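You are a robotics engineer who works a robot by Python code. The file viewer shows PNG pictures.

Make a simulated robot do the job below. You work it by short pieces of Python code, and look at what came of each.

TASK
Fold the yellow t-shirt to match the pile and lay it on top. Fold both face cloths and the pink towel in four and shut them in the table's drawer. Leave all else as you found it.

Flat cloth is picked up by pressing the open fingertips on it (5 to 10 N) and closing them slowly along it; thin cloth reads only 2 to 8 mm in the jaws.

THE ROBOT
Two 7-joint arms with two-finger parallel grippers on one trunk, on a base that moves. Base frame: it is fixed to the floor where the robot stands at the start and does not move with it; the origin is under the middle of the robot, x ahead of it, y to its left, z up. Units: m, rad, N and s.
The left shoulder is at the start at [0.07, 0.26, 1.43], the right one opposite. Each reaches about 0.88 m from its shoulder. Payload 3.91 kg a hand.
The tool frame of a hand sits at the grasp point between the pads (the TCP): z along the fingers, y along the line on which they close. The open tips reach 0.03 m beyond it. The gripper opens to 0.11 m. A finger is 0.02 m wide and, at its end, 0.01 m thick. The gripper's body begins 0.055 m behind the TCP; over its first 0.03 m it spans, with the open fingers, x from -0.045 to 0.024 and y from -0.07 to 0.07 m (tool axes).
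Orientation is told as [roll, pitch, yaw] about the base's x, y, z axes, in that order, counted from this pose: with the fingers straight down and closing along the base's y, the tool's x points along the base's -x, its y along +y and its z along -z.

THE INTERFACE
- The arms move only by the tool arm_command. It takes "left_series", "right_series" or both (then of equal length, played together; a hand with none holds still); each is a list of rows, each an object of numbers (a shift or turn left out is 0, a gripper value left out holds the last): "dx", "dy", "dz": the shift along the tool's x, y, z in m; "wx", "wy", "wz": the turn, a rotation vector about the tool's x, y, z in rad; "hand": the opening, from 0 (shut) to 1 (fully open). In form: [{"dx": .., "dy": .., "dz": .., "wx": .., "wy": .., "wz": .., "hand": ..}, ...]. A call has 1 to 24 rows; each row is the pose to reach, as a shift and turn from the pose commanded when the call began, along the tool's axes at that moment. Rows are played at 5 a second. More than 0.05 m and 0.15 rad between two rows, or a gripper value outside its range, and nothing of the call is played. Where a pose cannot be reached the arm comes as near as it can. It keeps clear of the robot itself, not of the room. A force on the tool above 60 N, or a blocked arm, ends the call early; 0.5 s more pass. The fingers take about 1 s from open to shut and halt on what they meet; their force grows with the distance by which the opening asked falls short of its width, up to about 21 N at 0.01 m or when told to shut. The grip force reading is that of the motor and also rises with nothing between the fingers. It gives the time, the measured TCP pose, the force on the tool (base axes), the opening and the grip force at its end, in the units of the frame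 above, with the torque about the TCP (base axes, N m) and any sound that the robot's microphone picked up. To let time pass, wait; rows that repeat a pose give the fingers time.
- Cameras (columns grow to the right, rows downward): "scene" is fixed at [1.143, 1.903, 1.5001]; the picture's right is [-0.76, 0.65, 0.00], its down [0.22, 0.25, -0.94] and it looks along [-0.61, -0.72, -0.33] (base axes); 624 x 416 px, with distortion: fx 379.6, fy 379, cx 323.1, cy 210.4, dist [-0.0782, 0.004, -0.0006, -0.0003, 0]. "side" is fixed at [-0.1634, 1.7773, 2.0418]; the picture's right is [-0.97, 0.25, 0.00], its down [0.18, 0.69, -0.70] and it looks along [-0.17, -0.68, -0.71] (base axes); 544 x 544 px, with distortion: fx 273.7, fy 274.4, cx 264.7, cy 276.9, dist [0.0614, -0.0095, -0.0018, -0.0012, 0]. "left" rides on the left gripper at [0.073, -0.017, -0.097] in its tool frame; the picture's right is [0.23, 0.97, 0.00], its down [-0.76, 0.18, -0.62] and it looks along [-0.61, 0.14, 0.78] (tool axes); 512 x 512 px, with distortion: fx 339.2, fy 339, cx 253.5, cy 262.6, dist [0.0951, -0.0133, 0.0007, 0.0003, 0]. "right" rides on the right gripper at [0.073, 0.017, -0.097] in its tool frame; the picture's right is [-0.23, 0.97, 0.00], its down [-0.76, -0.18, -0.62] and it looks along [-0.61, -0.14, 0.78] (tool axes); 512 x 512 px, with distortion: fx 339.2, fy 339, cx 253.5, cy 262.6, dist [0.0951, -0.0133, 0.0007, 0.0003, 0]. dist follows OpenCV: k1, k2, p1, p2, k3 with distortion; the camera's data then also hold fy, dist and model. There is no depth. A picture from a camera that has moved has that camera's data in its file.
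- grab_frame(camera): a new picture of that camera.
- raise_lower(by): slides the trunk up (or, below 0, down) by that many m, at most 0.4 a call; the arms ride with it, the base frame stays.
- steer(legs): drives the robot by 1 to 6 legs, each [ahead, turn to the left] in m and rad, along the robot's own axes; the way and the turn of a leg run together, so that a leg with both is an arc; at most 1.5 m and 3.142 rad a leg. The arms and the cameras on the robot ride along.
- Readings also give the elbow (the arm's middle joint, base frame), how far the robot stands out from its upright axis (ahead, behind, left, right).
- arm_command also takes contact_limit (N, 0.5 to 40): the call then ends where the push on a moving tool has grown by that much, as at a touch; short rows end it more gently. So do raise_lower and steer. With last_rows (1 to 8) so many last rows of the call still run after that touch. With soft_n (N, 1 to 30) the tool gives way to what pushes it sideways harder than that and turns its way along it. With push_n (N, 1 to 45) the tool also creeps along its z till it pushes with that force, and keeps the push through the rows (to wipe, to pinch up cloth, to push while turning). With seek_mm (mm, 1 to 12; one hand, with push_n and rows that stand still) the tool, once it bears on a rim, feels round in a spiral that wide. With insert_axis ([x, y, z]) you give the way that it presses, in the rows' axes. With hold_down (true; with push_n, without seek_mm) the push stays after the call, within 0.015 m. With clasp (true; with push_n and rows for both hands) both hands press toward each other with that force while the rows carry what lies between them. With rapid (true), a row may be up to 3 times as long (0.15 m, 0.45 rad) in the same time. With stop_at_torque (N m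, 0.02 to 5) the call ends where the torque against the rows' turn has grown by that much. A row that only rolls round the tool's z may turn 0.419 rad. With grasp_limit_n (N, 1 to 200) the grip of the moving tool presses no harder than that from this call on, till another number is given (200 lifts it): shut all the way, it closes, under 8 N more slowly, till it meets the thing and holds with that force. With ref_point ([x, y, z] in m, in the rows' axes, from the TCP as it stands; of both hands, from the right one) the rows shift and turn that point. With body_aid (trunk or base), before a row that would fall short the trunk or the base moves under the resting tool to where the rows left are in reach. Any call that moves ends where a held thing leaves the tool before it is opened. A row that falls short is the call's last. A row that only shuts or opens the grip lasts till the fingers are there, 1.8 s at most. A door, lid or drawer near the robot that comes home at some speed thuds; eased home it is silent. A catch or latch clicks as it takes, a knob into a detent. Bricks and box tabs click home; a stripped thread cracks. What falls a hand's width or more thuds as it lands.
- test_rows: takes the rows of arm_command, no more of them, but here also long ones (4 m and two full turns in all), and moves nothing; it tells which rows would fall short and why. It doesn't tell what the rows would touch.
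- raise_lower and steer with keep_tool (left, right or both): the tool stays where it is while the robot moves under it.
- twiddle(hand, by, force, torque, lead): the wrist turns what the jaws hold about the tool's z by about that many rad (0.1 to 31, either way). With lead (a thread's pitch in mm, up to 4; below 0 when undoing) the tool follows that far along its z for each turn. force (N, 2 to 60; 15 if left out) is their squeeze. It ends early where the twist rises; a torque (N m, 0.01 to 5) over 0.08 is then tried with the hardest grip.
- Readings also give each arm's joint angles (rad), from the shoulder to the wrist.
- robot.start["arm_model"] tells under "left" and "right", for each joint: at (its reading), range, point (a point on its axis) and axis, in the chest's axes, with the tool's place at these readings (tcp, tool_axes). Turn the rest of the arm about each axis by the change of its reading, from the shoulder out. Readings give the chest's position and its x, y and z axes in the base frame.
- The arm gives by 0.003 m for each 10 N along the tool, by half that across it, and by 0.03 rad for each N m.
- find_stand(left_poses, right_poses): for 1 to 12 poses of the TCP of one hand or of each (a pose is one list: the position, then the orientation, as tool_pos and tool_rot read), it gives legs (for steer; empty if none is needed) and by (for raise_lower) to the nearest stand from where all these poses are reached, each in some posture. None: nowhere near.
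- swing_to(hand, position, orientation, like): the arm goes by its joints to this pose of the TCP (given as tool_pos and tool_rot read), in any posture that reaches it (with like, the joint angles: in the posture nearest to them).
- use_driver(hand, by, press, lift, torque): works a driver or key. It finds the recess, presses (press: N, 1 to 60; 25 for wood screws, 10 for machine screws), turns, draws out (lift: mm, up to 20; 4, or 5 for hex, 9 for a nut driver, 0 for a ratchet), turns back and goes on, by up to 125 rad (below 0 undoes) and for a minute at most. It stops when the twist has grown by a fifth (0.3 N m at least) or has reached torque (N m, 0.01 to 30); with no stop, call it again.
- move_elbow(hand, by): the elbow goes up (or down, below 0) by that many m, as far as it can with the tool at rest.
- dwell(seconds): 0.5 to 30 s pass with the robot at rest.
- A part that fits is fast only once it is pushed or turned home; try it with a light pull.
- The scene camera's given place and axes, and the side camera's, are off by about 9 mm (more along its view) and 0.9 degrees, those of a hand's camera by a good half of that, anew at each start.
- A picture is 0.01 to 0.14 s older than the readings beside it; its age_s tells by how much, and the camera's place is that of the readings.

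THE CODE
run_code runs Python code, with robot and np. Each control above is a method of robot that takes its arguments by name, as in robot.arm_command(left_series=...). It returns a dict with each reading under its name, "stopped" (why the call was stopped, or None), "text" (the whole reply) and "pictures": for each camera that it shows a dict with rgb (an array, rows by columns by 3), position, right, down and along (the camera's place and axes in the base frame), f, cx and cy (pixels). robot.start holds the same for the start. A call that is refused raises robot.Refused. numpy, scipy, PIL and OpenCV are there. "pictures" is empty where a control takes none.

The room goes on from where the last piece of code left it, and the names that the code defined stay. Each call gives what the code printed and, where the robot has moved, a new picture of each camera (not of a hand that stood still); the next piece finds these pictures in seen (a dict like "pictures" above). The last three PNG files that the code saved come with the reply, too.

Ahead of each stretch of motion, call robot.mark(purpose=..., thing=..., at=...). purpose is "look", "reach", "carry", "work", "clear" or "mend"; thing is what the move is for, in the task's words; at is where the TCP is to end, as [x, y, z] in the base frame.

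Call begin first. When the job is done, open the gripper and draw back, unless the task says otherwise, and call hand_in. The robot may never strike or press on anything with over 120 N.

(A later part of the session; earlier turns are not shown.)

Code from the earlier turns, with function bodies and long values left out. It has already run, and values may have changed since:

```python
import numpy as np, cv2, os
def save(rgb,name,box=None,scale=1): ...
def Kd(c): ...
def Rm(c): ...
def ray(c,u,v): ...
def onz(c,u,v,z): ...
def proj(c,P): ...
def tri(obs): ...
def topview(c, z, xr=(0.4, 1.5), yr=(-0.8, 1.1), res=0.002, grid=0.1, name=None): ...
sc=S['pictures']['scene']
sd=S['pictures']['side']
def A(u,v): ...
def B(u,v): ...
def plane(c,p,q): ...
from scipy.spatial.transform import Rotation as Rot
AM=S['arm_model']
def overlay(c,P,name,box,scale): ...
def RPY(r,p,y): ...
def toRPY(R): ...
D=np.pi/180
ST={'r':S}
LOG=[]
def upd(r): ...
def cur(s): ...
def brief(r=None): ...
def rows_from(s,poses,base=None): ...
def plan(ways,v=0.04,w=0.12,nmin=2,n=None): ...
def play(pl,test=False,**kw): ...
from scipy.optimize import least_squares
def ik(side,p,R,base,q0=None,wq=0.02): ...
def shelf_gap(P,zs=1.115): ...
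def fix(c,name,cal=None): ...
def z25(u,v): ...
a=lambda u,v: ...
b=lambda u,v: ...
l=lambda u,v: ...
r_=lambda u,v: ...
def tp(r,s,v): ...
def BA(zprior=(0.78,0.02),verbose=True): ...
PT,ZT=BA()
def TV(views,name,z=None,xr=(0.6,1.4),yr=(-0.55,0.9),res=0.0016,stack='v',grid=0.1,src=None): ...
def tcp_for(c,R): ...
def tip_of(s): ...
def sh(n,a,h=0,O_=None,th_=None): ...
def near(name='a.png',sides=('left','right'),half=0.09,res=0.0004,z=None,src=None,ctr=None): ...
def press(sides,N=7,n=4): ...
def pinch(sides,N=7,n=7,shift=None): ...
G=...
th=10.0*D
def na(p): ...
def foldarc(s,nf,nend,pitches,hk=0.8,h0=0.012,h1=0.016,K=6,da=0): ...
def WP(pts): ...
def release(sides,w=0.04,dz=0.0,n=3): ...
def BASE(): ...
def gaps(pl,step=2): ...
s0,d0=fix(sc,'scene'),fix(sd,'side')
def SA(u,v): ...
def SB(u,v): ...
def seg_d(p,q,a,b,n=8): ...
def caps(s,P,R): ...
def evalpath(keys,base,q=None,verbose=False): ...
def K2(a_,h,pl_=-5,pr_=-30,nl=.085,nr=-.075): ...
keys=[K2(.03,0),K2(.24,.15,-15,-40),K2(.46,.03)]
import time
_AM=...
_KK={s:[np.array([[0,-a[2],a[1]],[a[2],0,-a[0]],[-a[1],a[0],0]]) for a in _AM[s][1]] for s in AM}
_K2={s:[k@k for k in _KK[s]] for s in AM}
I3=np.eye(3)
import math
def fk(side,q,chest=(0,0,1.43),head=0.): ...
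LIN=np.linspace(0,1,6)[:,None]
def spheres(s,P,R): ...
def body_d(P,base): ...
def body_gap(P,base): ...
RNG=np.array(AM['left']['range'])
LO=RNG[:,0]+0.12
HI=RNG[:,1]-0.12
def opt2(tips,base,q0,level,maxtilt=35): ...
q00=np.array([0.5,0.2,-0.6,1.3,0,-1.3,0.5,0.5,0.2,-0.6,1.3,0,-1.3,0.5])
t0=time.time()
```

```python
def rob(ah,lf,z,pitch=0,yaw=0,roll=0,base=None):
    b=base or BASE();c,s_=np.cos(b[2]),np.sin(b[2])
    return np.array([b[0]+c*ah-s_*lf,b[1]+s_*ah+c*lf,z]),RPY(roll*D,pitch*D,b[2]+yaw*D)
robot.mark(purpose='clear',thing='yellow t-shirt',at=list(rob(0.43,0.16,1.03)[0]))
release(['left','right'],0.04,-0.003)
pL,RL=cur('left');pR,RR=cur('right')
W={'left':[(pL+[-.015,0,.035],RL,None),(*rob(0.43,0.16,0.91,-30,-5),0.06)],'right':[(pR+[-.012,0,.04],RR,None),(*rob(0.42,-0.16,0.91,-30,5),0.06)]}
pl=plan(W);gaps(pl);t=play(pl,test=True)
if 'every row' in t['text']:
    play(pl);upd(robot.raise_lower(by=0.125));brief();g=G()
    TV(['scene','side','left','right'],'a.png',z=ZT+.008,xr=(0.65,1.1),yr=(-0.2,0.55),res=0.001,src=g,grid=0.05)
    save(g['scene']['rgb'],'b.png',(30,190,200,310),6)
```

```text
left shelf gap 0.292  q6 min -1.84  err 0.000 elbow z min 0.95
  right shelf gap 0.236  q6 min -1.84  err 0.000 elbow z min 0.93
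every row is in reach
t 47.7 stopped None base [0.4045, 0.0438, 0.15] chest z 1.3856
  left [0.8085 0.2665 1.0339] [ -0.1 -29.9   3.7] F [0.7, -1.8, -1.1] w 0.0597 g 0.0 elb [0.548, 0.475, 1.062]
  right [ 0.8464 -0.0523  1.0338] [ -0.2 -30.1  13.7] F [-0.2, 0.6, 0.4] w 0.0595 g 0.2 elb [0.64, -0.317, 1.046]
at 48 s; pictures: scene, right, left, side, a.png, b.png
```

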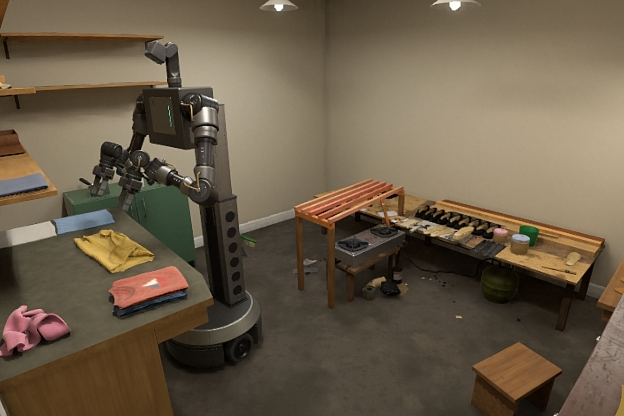

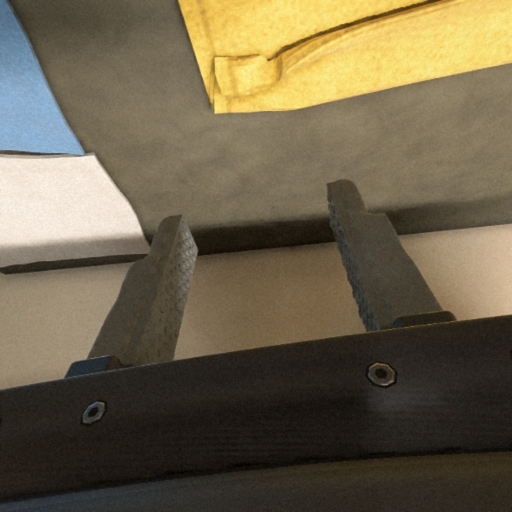

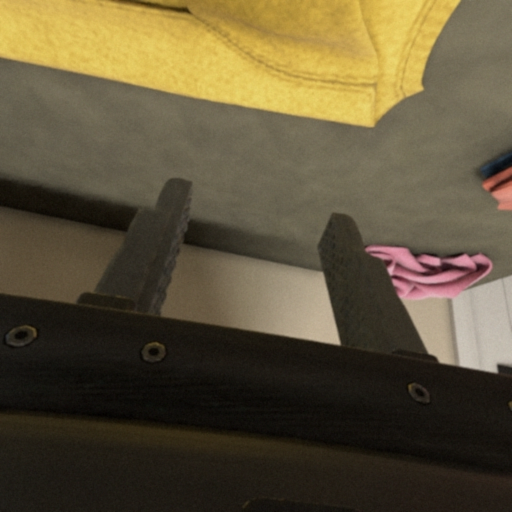

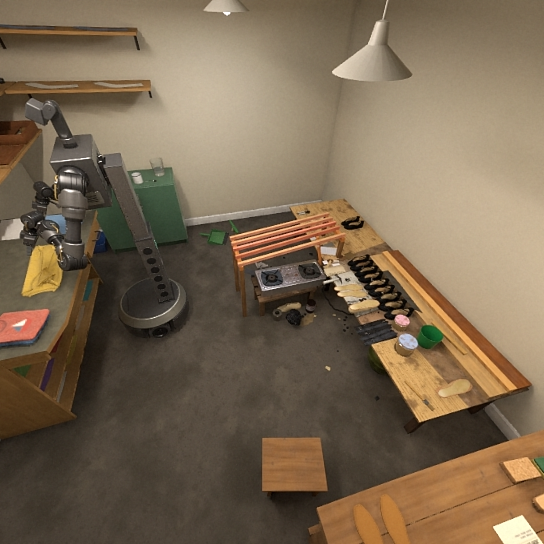

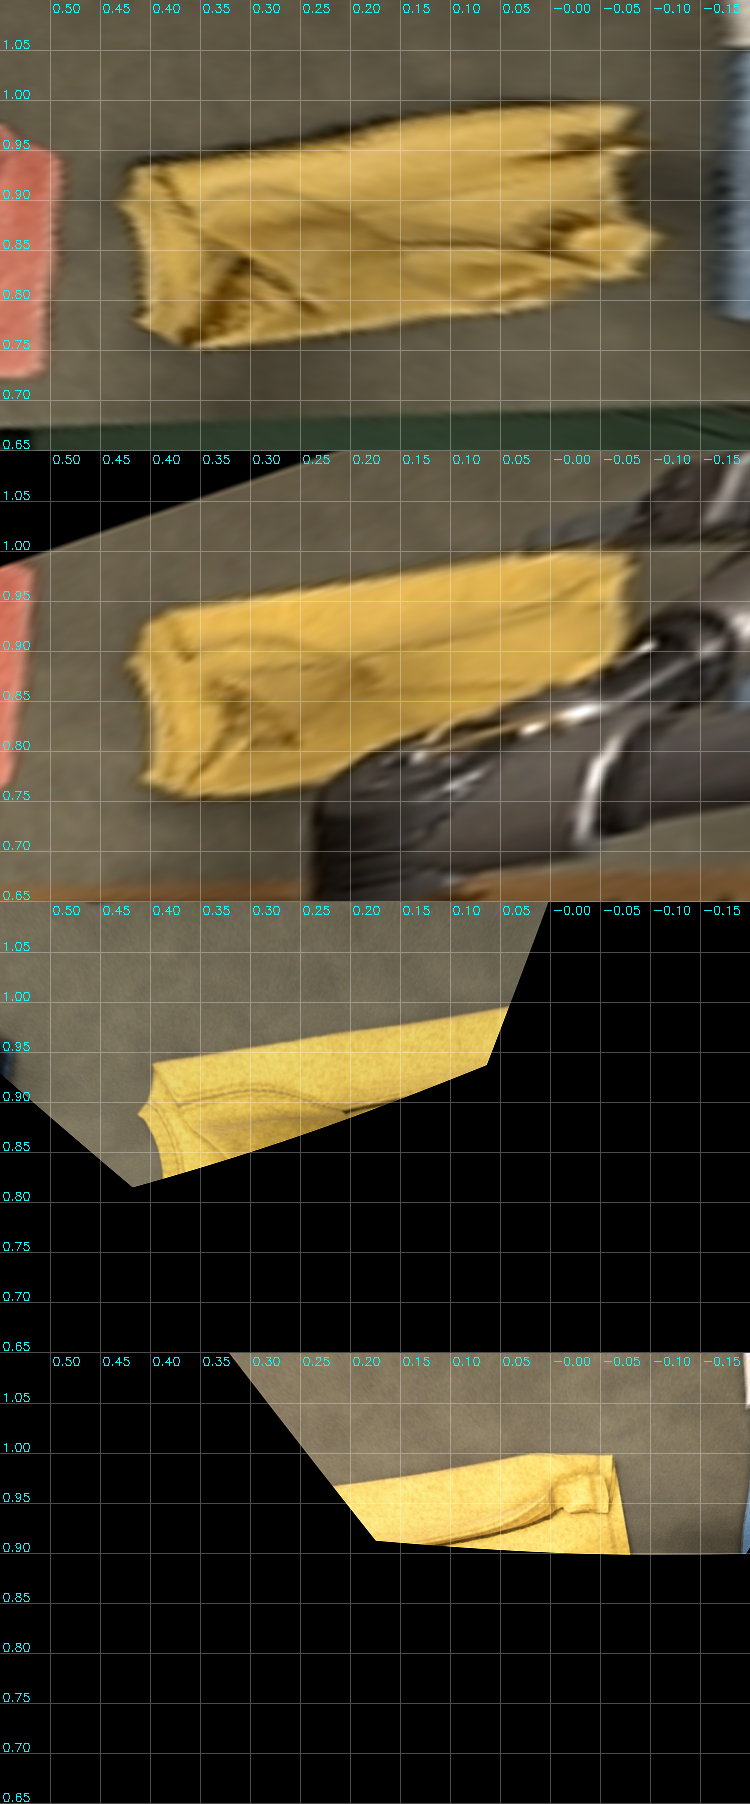

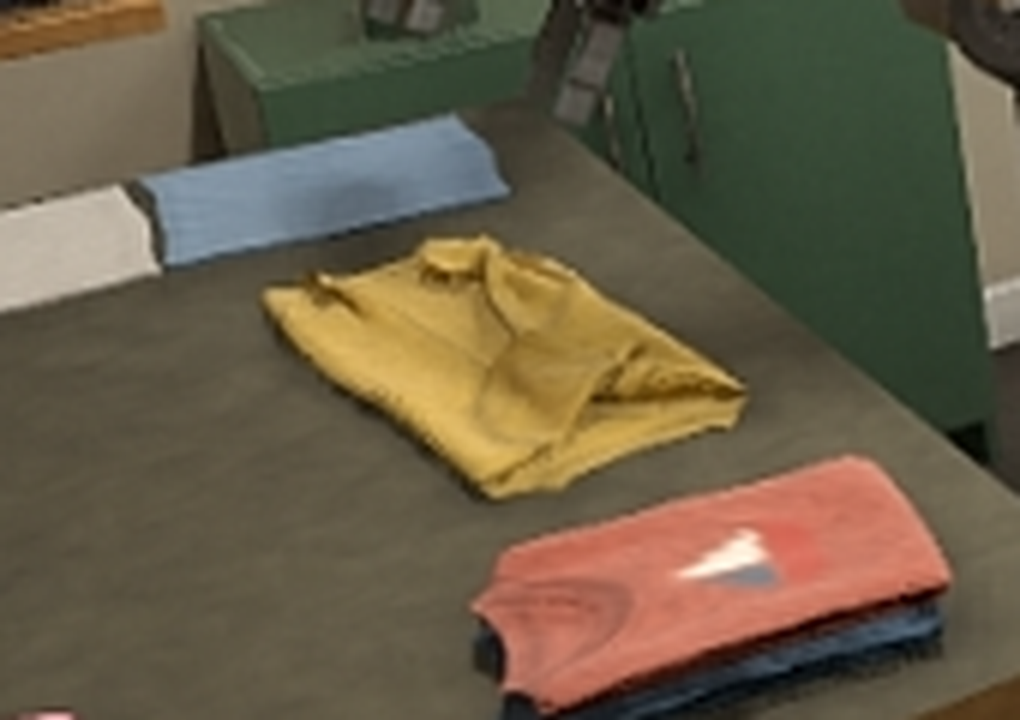

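```python
def wrap(a): return (a+np.pi)%(2*np.pi)-np.pi
def legs_to(x,y,hd,rev=False):
    b=ST['r']['robot x, y, heading'];dx,dy=x-b[0],y-b[1];d=np.hypot(dx,dy);an=np.arctan2(dy,dx)
    if rev: an=wrap(an+np.pi);d=-d
    return [[0.,float(wrap(an-b[2]))],[float(d),0.],[0.,float(wrap(hd-an))]]
lg=legs_to(0.48,0.33,-35*D);print(lg)
robot.mark(purpose='reach',thing='yellow t-shirt',at=[0.99,-0.03,0.84])
upd(robot.steer(legs=lg));brief()
```

```text
[[0.0, 1.1628707512873966], [0.2959910302694999, 0.0], [0.0, -1.9237359894854122]]
t 57.0 stopped None base [0.4769, 0.3286, -0.561] chest z 1.3856
  left [0.9257 0.2334 1.0345] [  0.  -29.9 -36.8] F [-0.8, -1.9, -1.0] w 0.0597 g 0.1 elb [0.863, 0.561, 1.062]
  right [ 0.7469 -0.0334  1.0343] [ -0.2 -30.  -26.9] F [0.1, 0.6, 0.4] w 0.0595 g 0.1 elb [0.419, -0.1, 1.046]
at 57 s; pictures: scene, right, left, side
```

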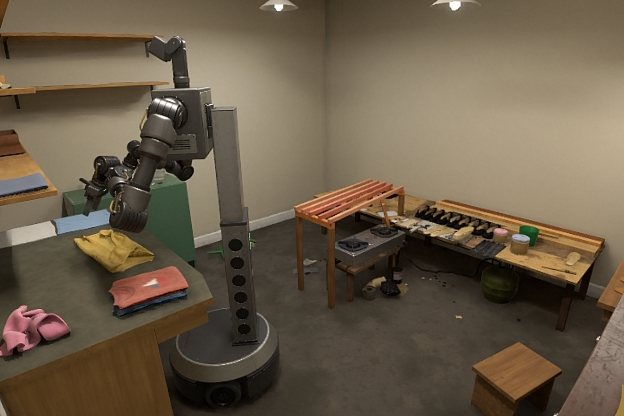

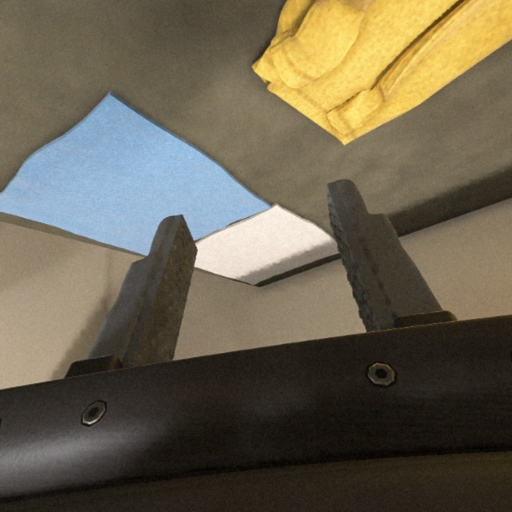

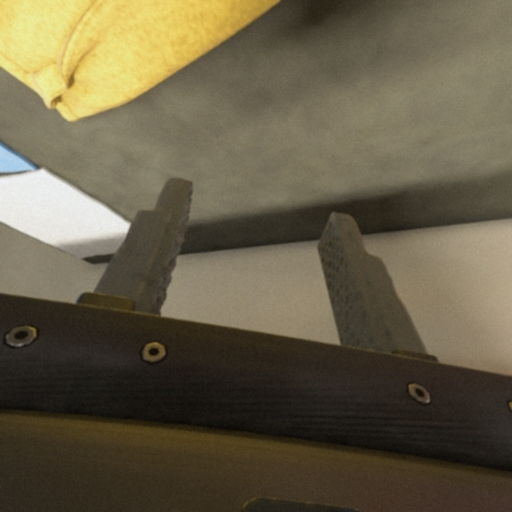

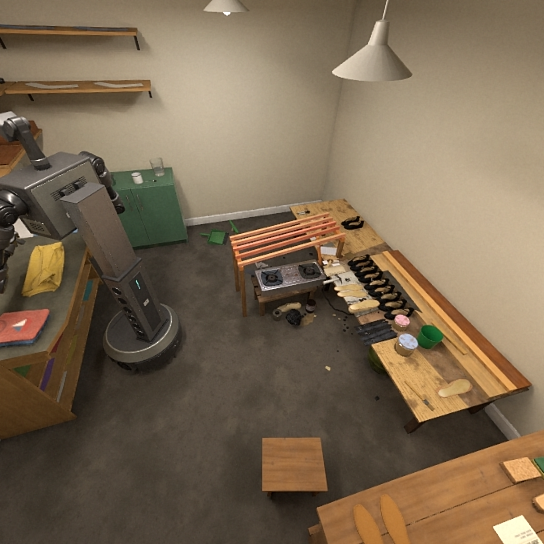

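```python
TV(['right','left'],'a.png',z=ZT+.008,xr=(0.76,1.06),yr=(-0.15,0.15),res=0.0005,grid=0.02,stack='h')
save(seen['right']['rgb'],'b.png',(230,0,450,165),5)
cr=fix(seen['right'],'right');cl=fix(seen['left'],'left')
print(tri([(cr,345,145),(cl,70,121)]),tri([(cr,345,145),(fix(g['right'],'right'),216,113)]))
print(onz(cr,252,66,ZT+.008),onz(cr,109,93,ZT+.003))
```

```text
(array([ 0.99580365, -0.06197042,  0.81201861]), [0.0004, 0.0004]) (array([ 0.98967438, -0.06028705,  0.81742615]), [0.0001, 0.0001])
[ 0.84333619 -0.08060468  0.80856497] [ 0.77871916 -0.19533101  0.80356497]
at 57 s; pictures: a.png, b.png
```

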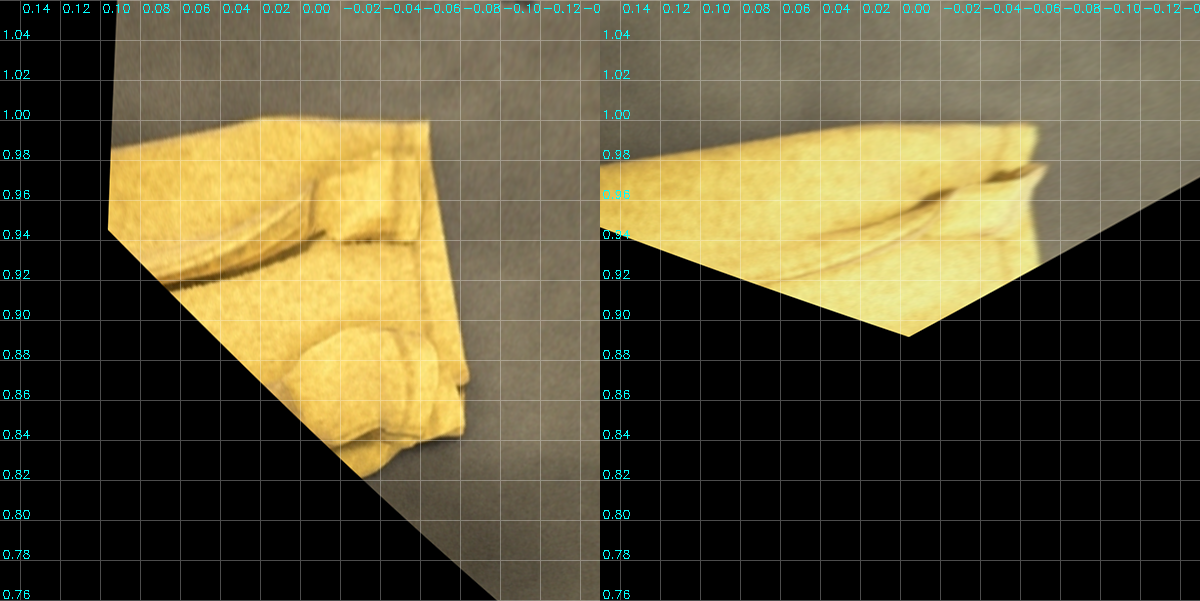

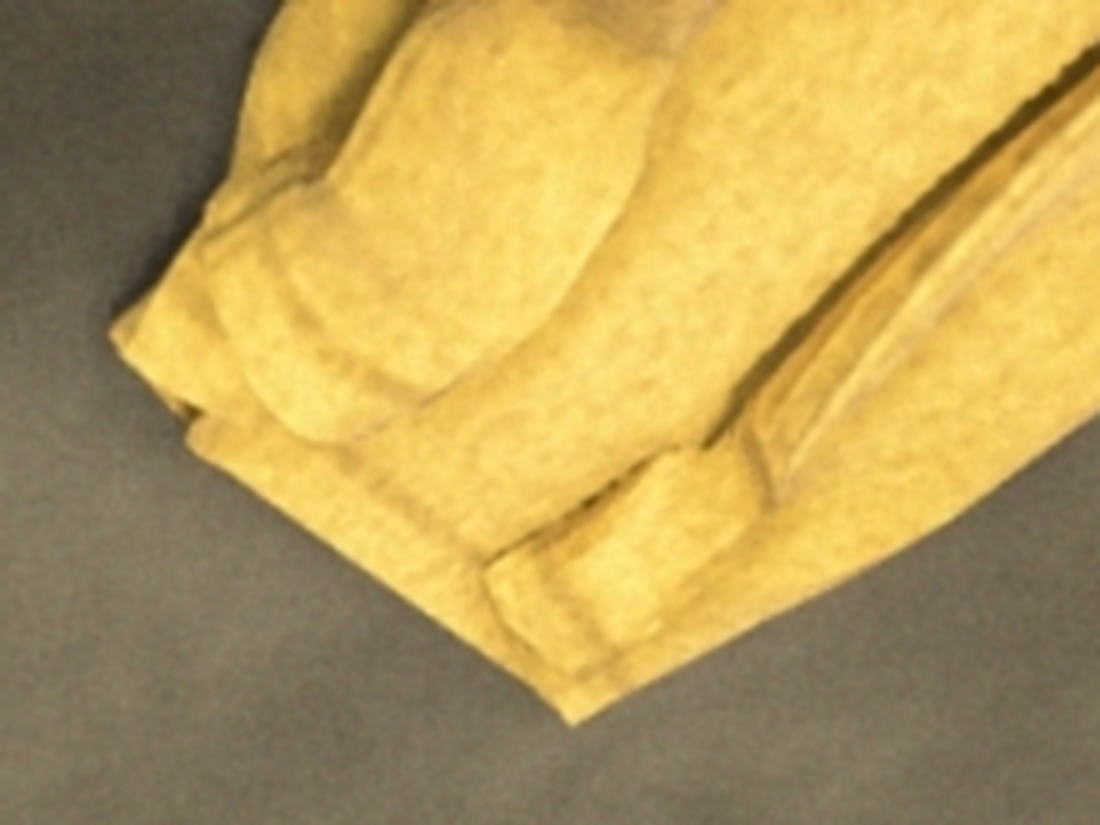

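```python
def T(x,y,h,pitch,yaw,roll=0,w=None):
    R=RPY(roll*D,pitch*D,yaw*D); return (tcp_for([x,y,ZT+h],R),R,w)
def qnow(): return {s:ST['r'][s+'_joint angles'] for s in('left','right')}
def ev(W,verbose=False,base=None):
    n=len(next(iter(W.values())));return evalpath([{s:W[s][i][:2] for s in W} for i in range(n)],base or BASE(),qnow(),verbose)
for (pl_,yl,pr_,yr) in[(-20,-55,-30,-10),(-20,-65,-30,-15),(-25,-55,-30,0),(-15,-60,-30,-20),(-20,-70,-25,10)]:
    print(pl_,yl,pr_,yr,ev({'left':[T(.986,-.048,.005,pl_,yl)],'right':[T(.846,-.064,.008,pr_,yr)]},True))
```

```text
left [ 0.984 -0.046  0.836] 0.0 [ 0.71 -0.31 -0.49  0.53 -0.06 -0.94  0.24] [0.82 0.26 1.13]
   right [ 0.838 -0.063  0.839] 0.0 [ 0.15  0.18 -0.42  1.57 -0.4  -1.07  0.48] [ 0.44 -0.02  1.02]
   arms 0.049
-20 -55 -30 -10 {'err': 0.0, 'arms': 0.049, 'body': 0.0, 'shelf': 0.127, 'q6': -1.071, 'q4': 0.526}
   left [ 0.985 -0.046  0.836] 0.0 [ 0.71 -0.3  -0.42  0.52 -0.13 -0.93  0.06] [0.82 0.27 1.13]
   right [ 0.838 -0.062  0.839] 0.0 [ 0.15  0.18 -0.47  1.58 -0.26 -1.1   0.48] [ 0.44 -0.02  1.02]
   arms 0.052
-20 -65 -30 -15 {'err': 0.0, 'arms': 0.052, 'body': 0.002, 'shelf': 0.119, 'q6': -1.099, 'q4': 0.521}
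   left [ 0.983 -0.044  0.836] 0.0 [ 0.63 -0.26 -0.56  0.68 -0.07 -0.91  0.29] [0.81 0.29 1.11]
   right [ 0.838 -0.064  0.839] 0.0 [ 0.22  0.24 -0.43  1.53 -0.66 -0.98  0.58] [ 0.45 -0.05  1.03]
   arms 0.055
-25 -55 -30 0 {'err': 0.0, 'arms': 0.055, 'body': 0.001, 'shelf': 0.138, 'q6': -0.977, 'q4': 0.681}
   left [ 0.986 -0.048  0.837] 0.002 [ 0.85 -0.38 -0.35  0.22 -0.04 -0.87  0.06] [0.83 0.23 1.18]
   right [ 0.838 -0.061  0.839] 0.0 [ 0.15  0.18 -0.54  1.58 -0.12 -1.12  0.49] [ 0.44 -0.02  1.02]
   arms 0.049
-15 -60 -30 -20 {'err': 0.003, 'arms': 0.049, 'body': 0.004, 'shelf': 0.11, 'q6': -1.124, 'q4': 0.22}
   left [ 0.985 -0.045  0.836] 0.0 [ 0.72 -0.3  -0.38  0.5  -0.16 -0.92 -0.03] [0.82 0.27 1.14]
   right [ 0.841 -0.065  0.839] 0.0 [ 0.29  0.2  -0.35  1.43 -0.93 -1.01  0.57] [ 0.48 -0.06  1.04]
   arms 0.053
-20 -70 -25 10 {'err': 0.0, 'arms': 0.053, 'body': 0.004, 'shelf': 0.116, 'q6': -1.01, 'q4': 0.504}
at 57 s; pictures: none, as the robot has not moved
```

```python
def TS(n_,a_,h,pitch,yaw,roll=0,w=None):
    p=sh(n_,a_);return T(p[0],p[1],h,pitch,yaw,roll,w)
FW={'left':[TS(.076,.06,.045,-25,-53),TS(.077,.15,.125,-28,-47),TS(.078,.24,.17,-30,-40),TS(.078,.34,.115,-26,-33),TS(.078,.442,.033,-20,-27)],
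    'right':[TS(-.065,.068,.048,-30,-12),TS(-.064,.156,.125,-33,-5),TS(-.063,.243,.168,-36,4),TS(-.063,.338,.115,-37,14),TS(-.063,.436,.033,-37,24)]}
AW={'left':[T(.975,.02,.10,-27,-50,w=.05),T(.985,-.048,.035,-25,-55,w=.045)],'right':[T(.825,-.055,.10,-30,-19,w=.055),T(.846,-.064,.04,-30,-15,w=.055)]}
W={s:AW[s]+FW[s] for s in AW}
print(ev(W,True))
pl=plan(W);t=play(pl,test=True)
if 'every row' in t['text']:
    play(plan(AW));brief();g=G('left','right');near(src=g,half=0.07,res=0.0003,z=ZT+.008)
```

```text
left [0.971 0.025 0.931] 0.0 [ 0.39 -0.12 -0.56  1.44  0.09 -1.37  0.18] [0.78 0.37 1.05]
   right [ 0.817 -0.052  0.931] 0.0 [ 0.06  0.06 -0.38  1.92  0.04 -1.43  0.12] [0.43 0.03 1.01]
   arms 0.051
   left [ 0.982 -0.044  0.866] 0.0 [ 0.58 -0.27 -0.5   0.85  0.01 -1.05  0.16] [0.8  0.29 1.1 ]
   right [ 0.838 -0.062  0.871] 0.0 [ 0.07  0.   -0.27  1.68 -0.09 -1.23  0.07] [0.45 0.04 1.01]
   arms 0.043
   left [ 0.976 -0.002  0.876] 0.0 [ 0.45 -0.19 -0.52  1.13  0.03 -1.19  0.16] [0.78 0.34 1.07]
   right [ 0.831 -0.022  0.879] 0.0 [ 0.03  0.02 -0.38  1.76 -0.04 -1.26  0.08] [0.43 0.05 1.01]
   arms 0.043
   left [0.959 0.087 0.956] 0.0 [ 0.29 -0.01 -0.57  1.73  0.09 -1.51  0.24] [0.77 0.42 1.03]
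   right [0.815 0.064 0.955] 0.0 [ 0.08  0.13 -0.71  2.04  0.   -1.46  0.28] [0.42 0.01 1.01]
   arms 0.043
   left [0.943 0.176 1.001] 0.0 [ 0.19  0.18 -0.6   2.1   0.1  -1.69  0.4 ] [0.78 0.5  1.02]
   right [0.799 0.149 0.998] 0.0 [ 0.18  0.16 -0.99  2.17 -0.09 -1.55  0.51] [ 0.45 -0.01  1.02]
   arms 0.043
   left [0.927 0.273 0.946] 0.0 [-0.04  0.31 -0.52  2.18  0.16 -1.6   0.42] [0.74 0.59 1.02]
   right [0.782 0.24  0.944] 0.0 [ 0.43  0.18 -1.54  2.01  0.11 -1.38  0.72] [ 0.51 -0.05  1.04]
   arms 0.045
   left [0.912 0.371 0.864] 0.0 [-0.35  0.08 -0.05  2.09  0.02 -1.4   0.15] [0.6  0.58 1.02]
   right [0.766 0.335 0.862] 0.0 [ 0.41  0.02 -1.76  1.68  0.21 -1.13  0.68] [0.53 0.01 1.04]
   arms 0.05
{'err': 0.0, 'arms': 0.043, 'body': -0.003, 'shelf': 0.105, 'q6': -1.69, 'q4': 0.852}
every row is in reach
t 60.3 stopped None base [0.4768, 0.3286, -0.561] chest z 1.3857
  left [ 0.9805 -0.0437  0.866 ] [  0.2 -25.1 -55. ] F [0.3, -1.6, -1.2] w 0.0457 g 0.1 elb [0.811, 0.301, 1.1]
  right [ 0.8388 -0.0615  0.8707] [  0.  -30.2 -15.1] F [0.7, 0.5, 0.6] w 0.0565 g 0.1 elb [0.466, 0.095, 1.014]
at 60 s; pictures: scene, right, left, side, a.png
```

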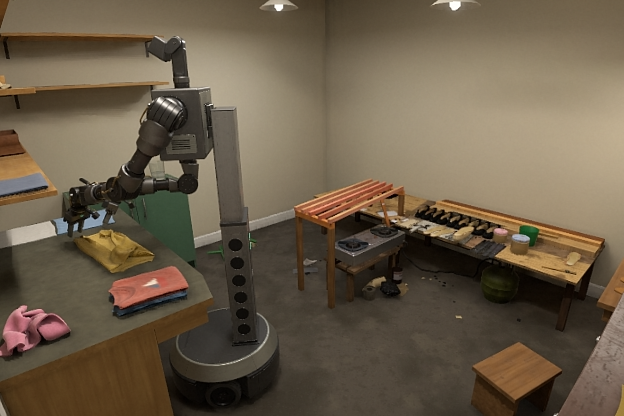

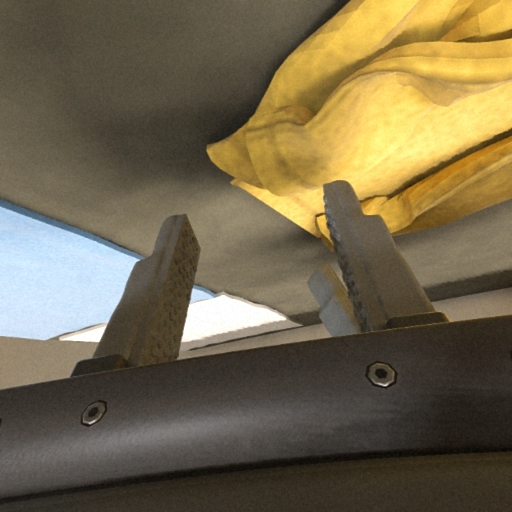

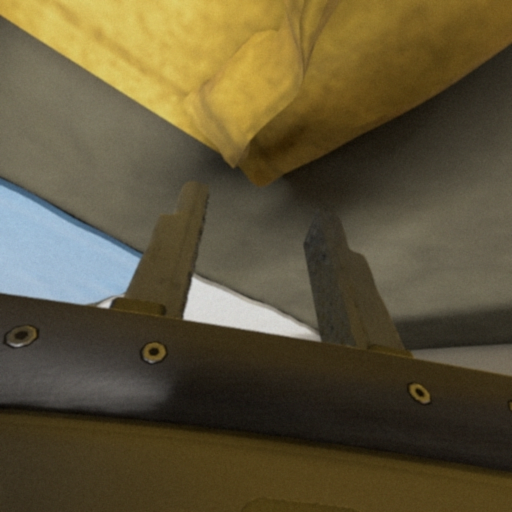

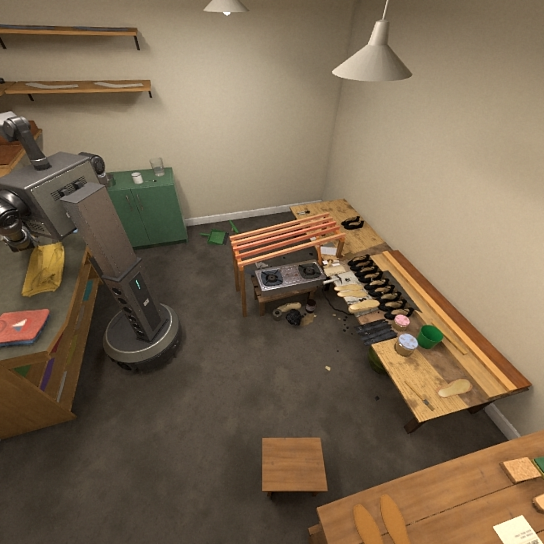

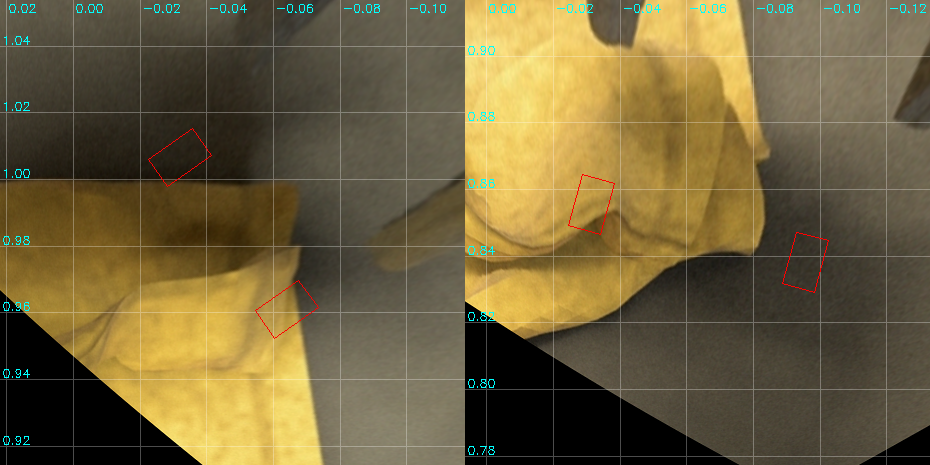

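```python
play(plan({'left':[T(.981,-.046,.009,-25,-55)],'right':[T(.849,-.060,.013,-30,-15)]},n=3))
press(['left','right'],n=5)
r=ST['r']
if all(r[s+'_contact_force'][2]>3.5 for s in('left','right')):
    pinch(['left','right'],n=6)
brief()
```

```text
press: None [('left', array([ 0.9835, -0.0491,  0.8046]), [-0.5, 0.8, 5.5]), ('right', array([ 0.8508, -0.06  ,  0.8077]), [-0.7, 0.5, 2.3])]
t 62.6 stopped None base [0.4768, 0.3286, -0.561] chest z 1.3858
  left [ 0.9805 -0.0445  0.8352] [ -0.4 -25.1 -54.8] F [-0.5, 0.8, 5.5] w 0.0456 g 0.0 elb [0.813, 0.287, 1.111]
  right [ 0.8429 -0.0579  0.8377] [  0.  -30.2 -14.6] F [-0.7, 0.5, 2.3] w 0.0564 g 0.1 elb [0.467, 0.091, 1.014]
at 63 s; pictures: scene, right, left, side
```

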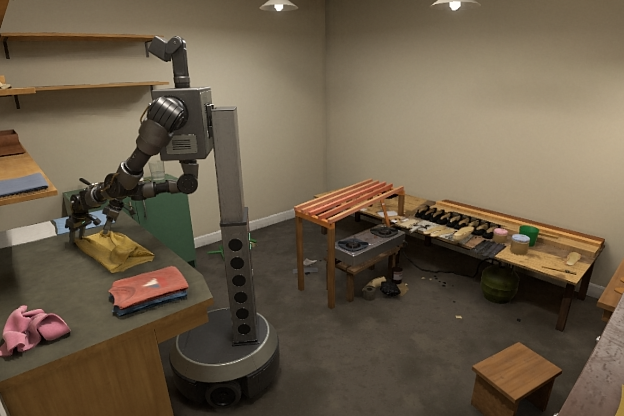

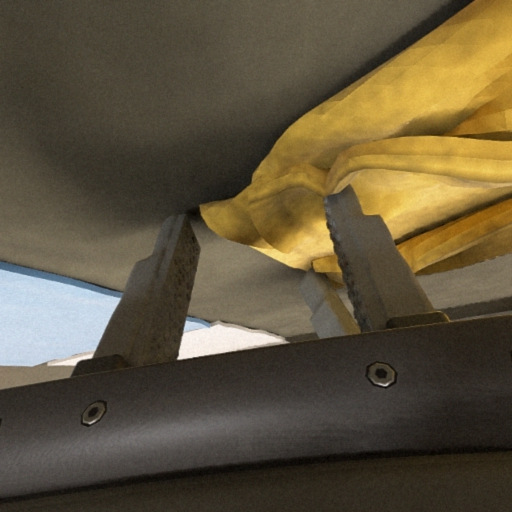

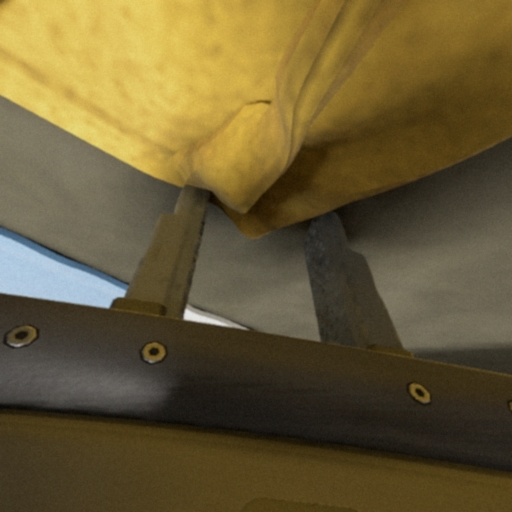

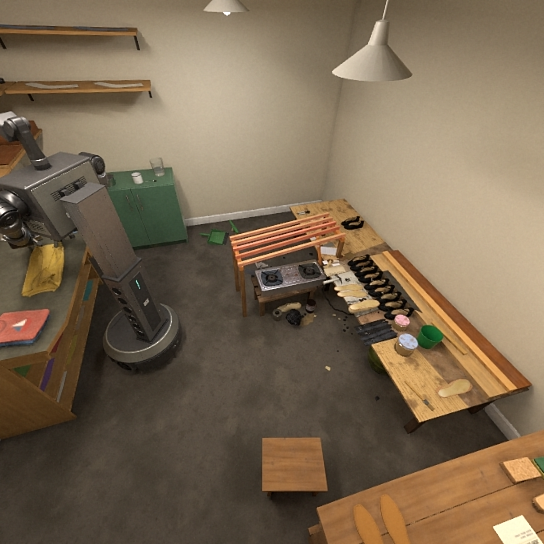

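```python
def pinch(sides,N=7,n=6,shift=None,pre=0):
    ser={}
    for s in sides:
        h0=ST['r'][s+'_grip_width']/0.11; R=cur(s)[1]
        sv=R.T@np.array(shift[s]) if shift and s in shift else np.zeros(3)
        fr=list(np.arange(1,n+1)/n)+[1,1]
        ser[s+'_series']=[dict(dx=0.)]*pre+[dict(hand=float(h0*(1-f)),dx=float(sv[0]*f),dy=float(sv[1]*f),dz=float(sv[2]*f)) for f in fr]
    r=upd(robot.arm_command(**ser,push_n=N))
    print('pinch:',r['stopped'],[(s,tip_of(s).round(4),r[s+'_contact_force'],r[s+'_grip_width'],r[s+'_grasp_force']) for s in sides]); return r
pinch(['left','right'],pre=3);brief()
```

```text
pinch: None [('left', array([ 0.9834, -0.0513,  0.8045]), [-1.4, -1.3, 7.8], 0.0078, 4.7), ('right', array([ 0.8539, -0.0601,  0.8059]), [-0.2, 1.8, 7.7], 0.0046, 21.1)]
t 70.9 stopped None base [0.4769, 0.3286, -0.561] chest z 1.3858
  left [ 0.9805 -0.0466  0.8351] [ -0.6 -25.1 -54.9] F [-1.4, -1.3, 7.8] w 0.0078 g 4.7 elb [0.814, 0.283, 1.115]
  right [ 0.846  -0.0581  0.8359] [  0.2 -30.2 -14.7] F [-0.2, 1.8, 7.7] w 0.0046 g 21.1 elb [0.47, 0.09, 1.014]
at 71 s; pictures: scene, right, left, side
```

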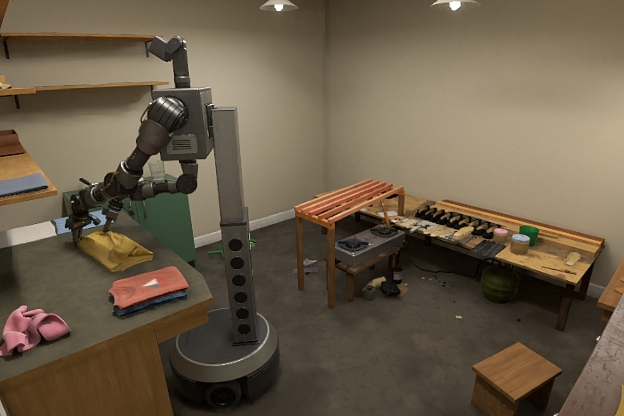

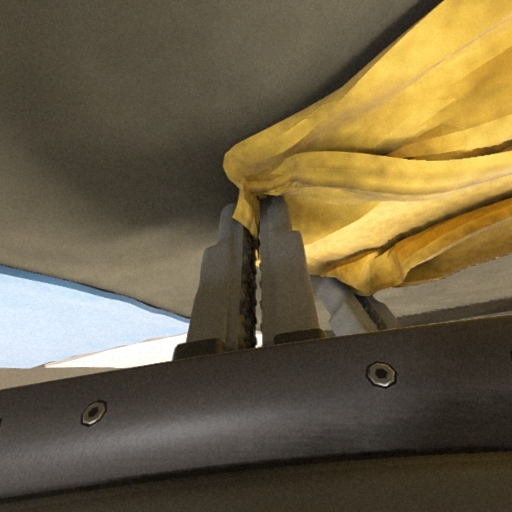

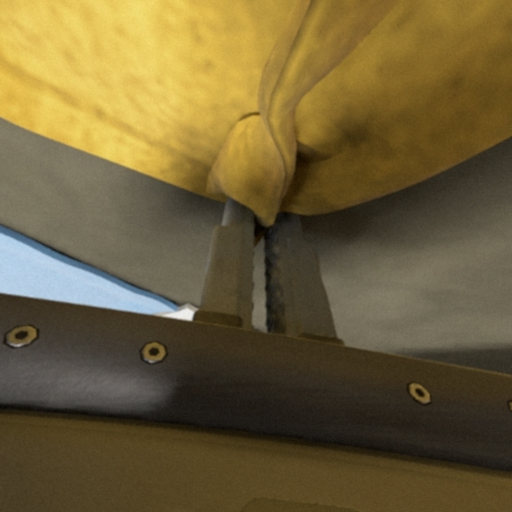

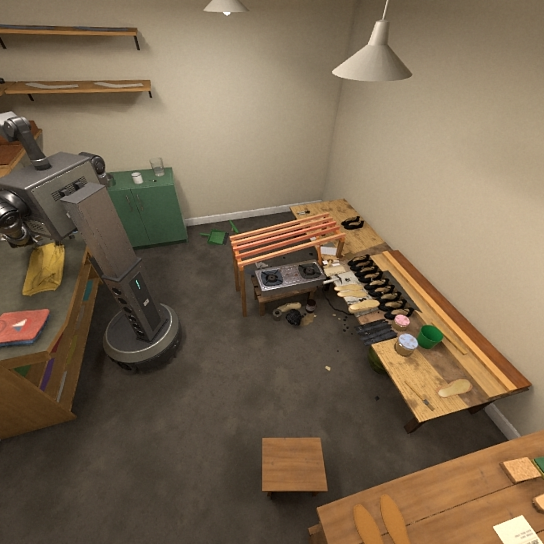

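```python
r=robot.grab_frame(camera='left');print(r['text'])
print(LOG[-1]['text'][:600])
```

```text
taken
t: 70.9
left_tool_pos: [0.9805, -0.0466, 0.8351]
left_tool_rot: [-0.01, -0.438, -0.958]
left_contact_force: [-1.4, -1.3, 7.8]
left_mean force: [-1.49, -1.36, 7.52]
left_wrist_torque: [0.09, 0.04, 0.04]
left_grip_width: 0.0078
left_grasp_force: 4.7
left_joint angles: [0.651, -0.267, -0.567, 0.632, -0.091, -0.883, 0.321]
left_elbow: [0.814, 0.283, 1.115]
right_tool_pos: [0.846, -0.0581, 0.8359]
right_tool_rot: [0.004, -0.527, -0.257]
right_contact_force: [-0.2, 1.8, 7.7]
right_mean force: [-0.12, 1.89, 6.74]
right_wrist_torque: [0.0, -0.04, -0.03]
right_grip_width: 0.0046
right_grasp_force: 21.1
at 71 s; pictures: none, as the robot has not moved
```

```python
robot.mark(purpose='work',thing='yellow t-shirt',at=list(FW['left'][-1][0]))
pl=plan({s:[FW[s][0]] for s in FW},n=5)
pl={s:[(p,R,0.0) for p,R,h in P] for s,P in pl.items()}
play(pl);brief()
```

```text
miss left 0.0049 0.007
t 72.3 stopped None base [0.4769, 0.3286, -0.561] chest z 1.3857
  left [ 9.764e-01 -7.000e-04  8.716e-01] [  0.4 -24.8 -53.2] F [-0.5, -1.2, -1.0] w 0.0044 g 21.2 elb [0.801, 0.345, 1.068]
  right [ 0.8316 -0.0224  0.8753] [ -0.1 -29.7 -12.2] F [0.5, 0.6, 0.5] w 0.0044 g 21.2 elb [0.446, 0.091, 1.01]
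at 72 s; pictures: scene, right, left, side
```

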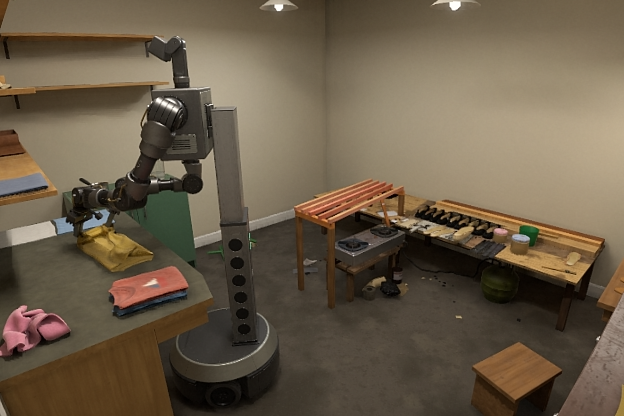

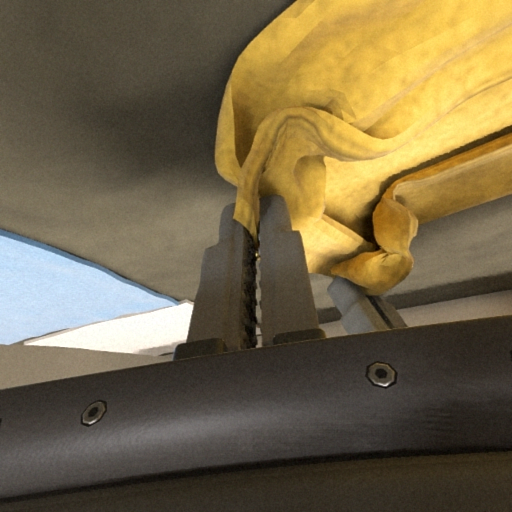

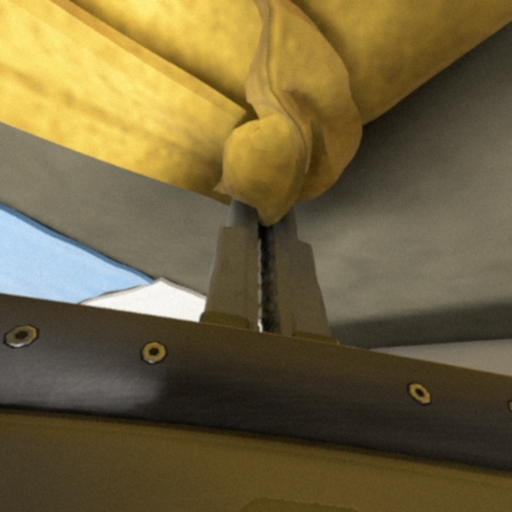

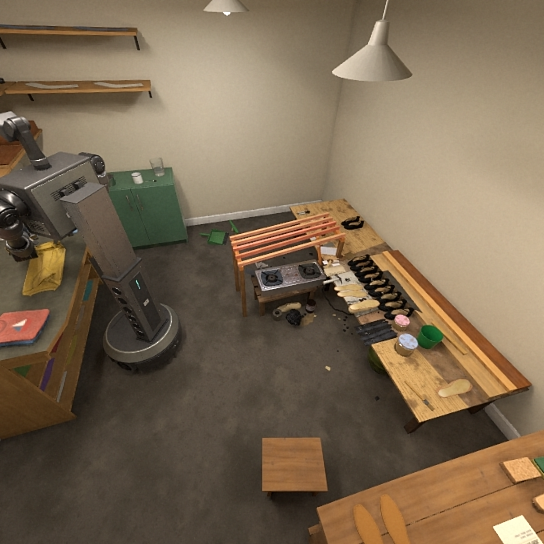

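```python
pl=plan({s:FW[s][1:] for s in FW},v=0.028);print(len(pl['left']));t=play(pl,test=True)
if 'every row' in t['text']:
    play(pl);brief();g=G('scene','side')
    TV(['scene','side'],'a.png',z=ZT+.01,xr=(0.65,1.1),yr=(-0.05,0.55),res=0.0008,src=g,grid=0.05,stack='h')
    save(g['scene']['rgb'],'b.png',(30,190,200,310),6)
```

```text
21
every row is in reach
t 77.1 stopped None base [0.4769, 0.3286, -0.561] chest z 1.3851
  left [0.9123 0.3706 0.8641] [ -0.2 -19.9 -26.8] F [-1.0, -1.3, -0.4] w 0.0042 g 21.3 elb [0.602, 0.581, 1.019]
  right [0.7663 0.3345 0.8607] [ -0.3 -37.   24.2] F [0.7, 0.3, 0.6] w 0.0044 g 21.3 elb [0.497, 0.028, 1.021]
at 78 s; pictures: scene, right, left, side, a.png, b.png
```

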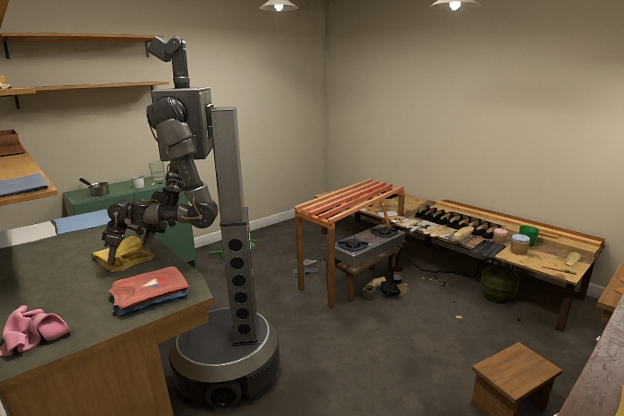

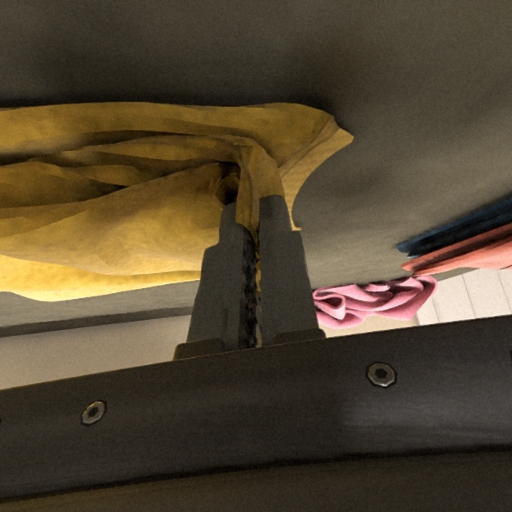

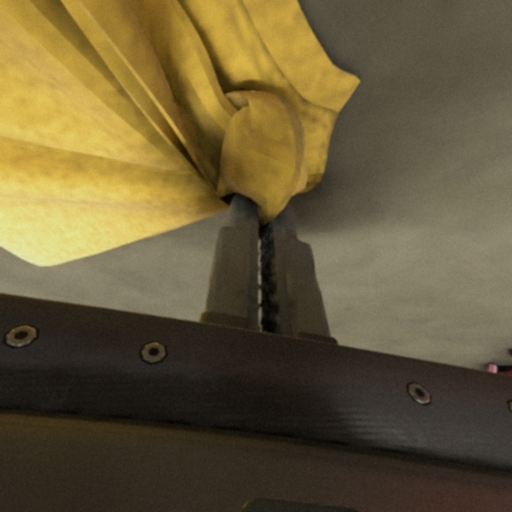

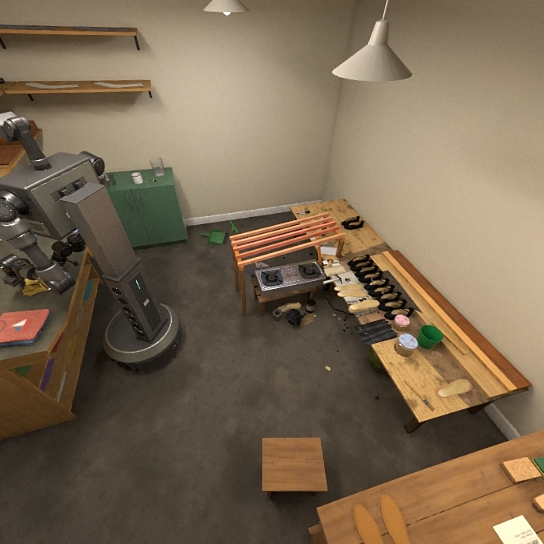

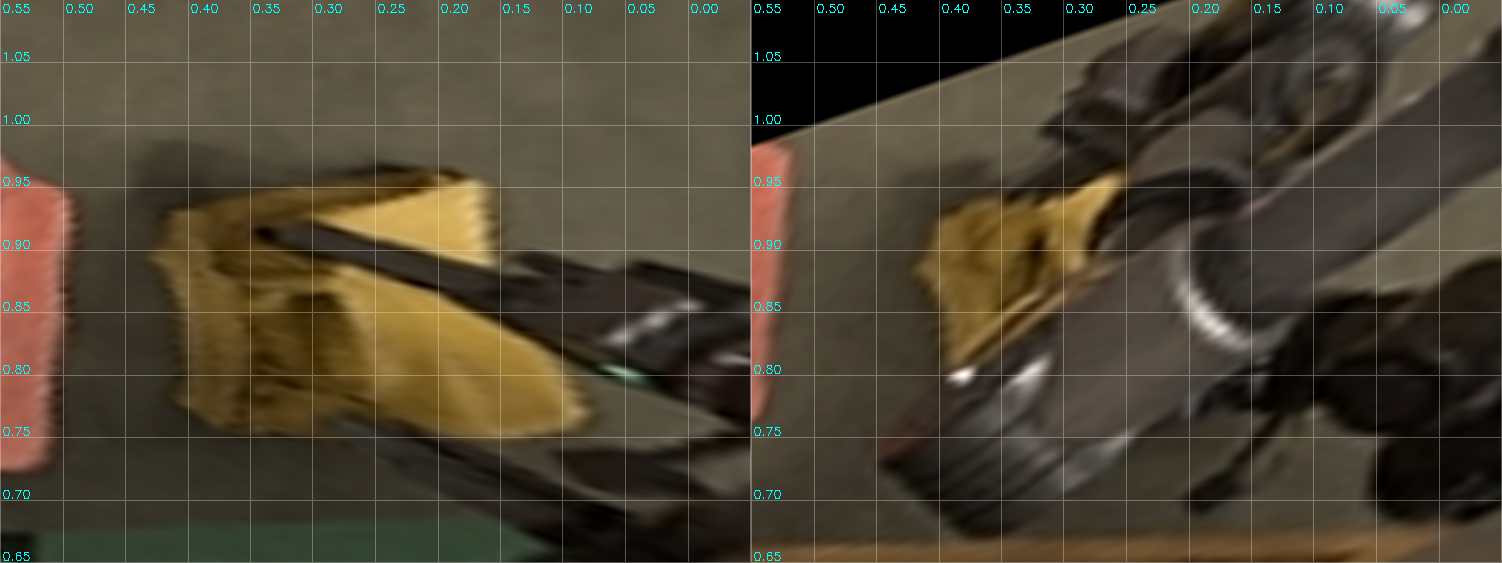

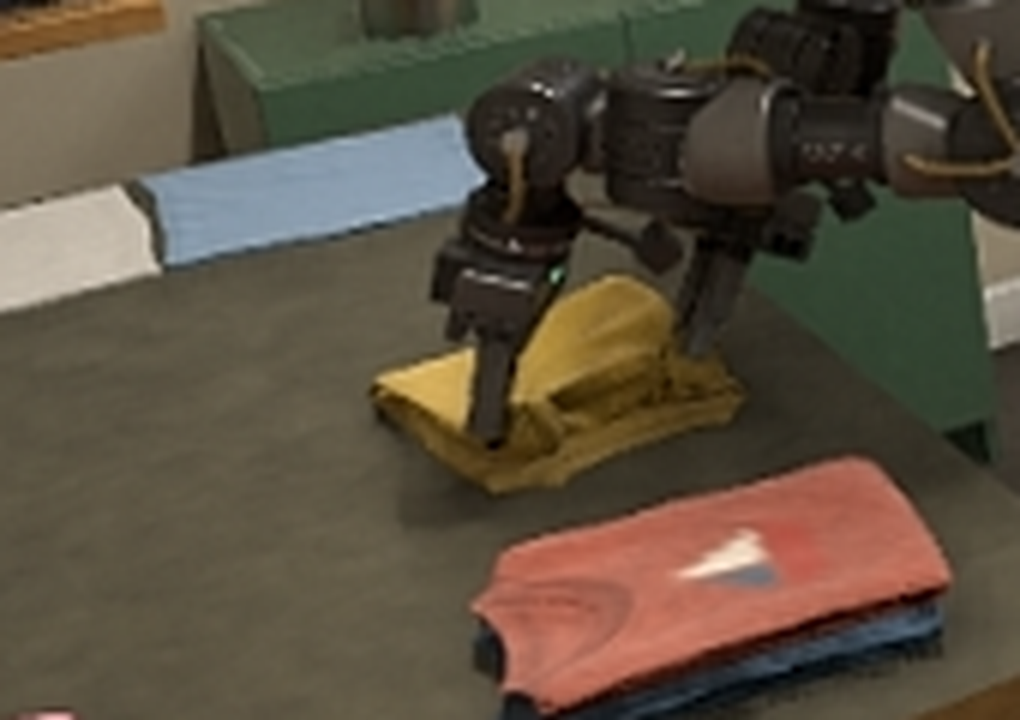

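```python
c_s,c_l,c_r=fix(seen['scene'],'scene'),fix(seen['left'],'left'),fix(seen['right'],'right')
def SC(u,v): return (c_s,30+u/6-.5,190+v/6-.5)
p,e=tri([SC(371,386),(c_l,42,265),(c_r,42,301)]);print(p,e,na(p))
p,e=tri([SC(745,397),(c_r,354,137)]);print(p,e,na(p))
p,e=tri([SC(560,488),(c_l,361,80)]);print(p,e,na(p))
for z in(.02,.03,.04): print(z,na(onz(*SC(625,276),ZT+z)),na(onz(*SC(375,378),ZT+z)))
```

```text
[0.96367537 0.20835459 0.82375974] [0.0015, 0.0015, 0.0018] (np.float64(0.09832689098052944), np.float64(0.2744498117901367))
[0.75901914 0.38004074 0.81276482] [0.0009, 0.0009] (np.float64(-0.07340716474857006), np.float64(0.4790658468927007))
[0.89156871 0.41022878 0.79996913] [0.0, 0.0] (np.float64(0.06237077564739841), np.float64(0.48577827436163))
0.02 (np.float64(-0.11309180516456417), np.float64(0.21904821492218993)) (np.float64(0.0906679472007114), np.float64(0.25821622659265114))
0.03 (np.float64(-0.10312792500666344), np.float64(0.24388711078011893)) (np.float64(0.09764244974488748), np.float64(0.28248048503616113))
0.04 (np.float64(-0.09316404484876252), np.float64(0.2687260066380477)) (np.float64(0.10461695228906352), np.float64(0.30674474347967084))
at 78 s; pictures: none, as the robot has not moved
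```

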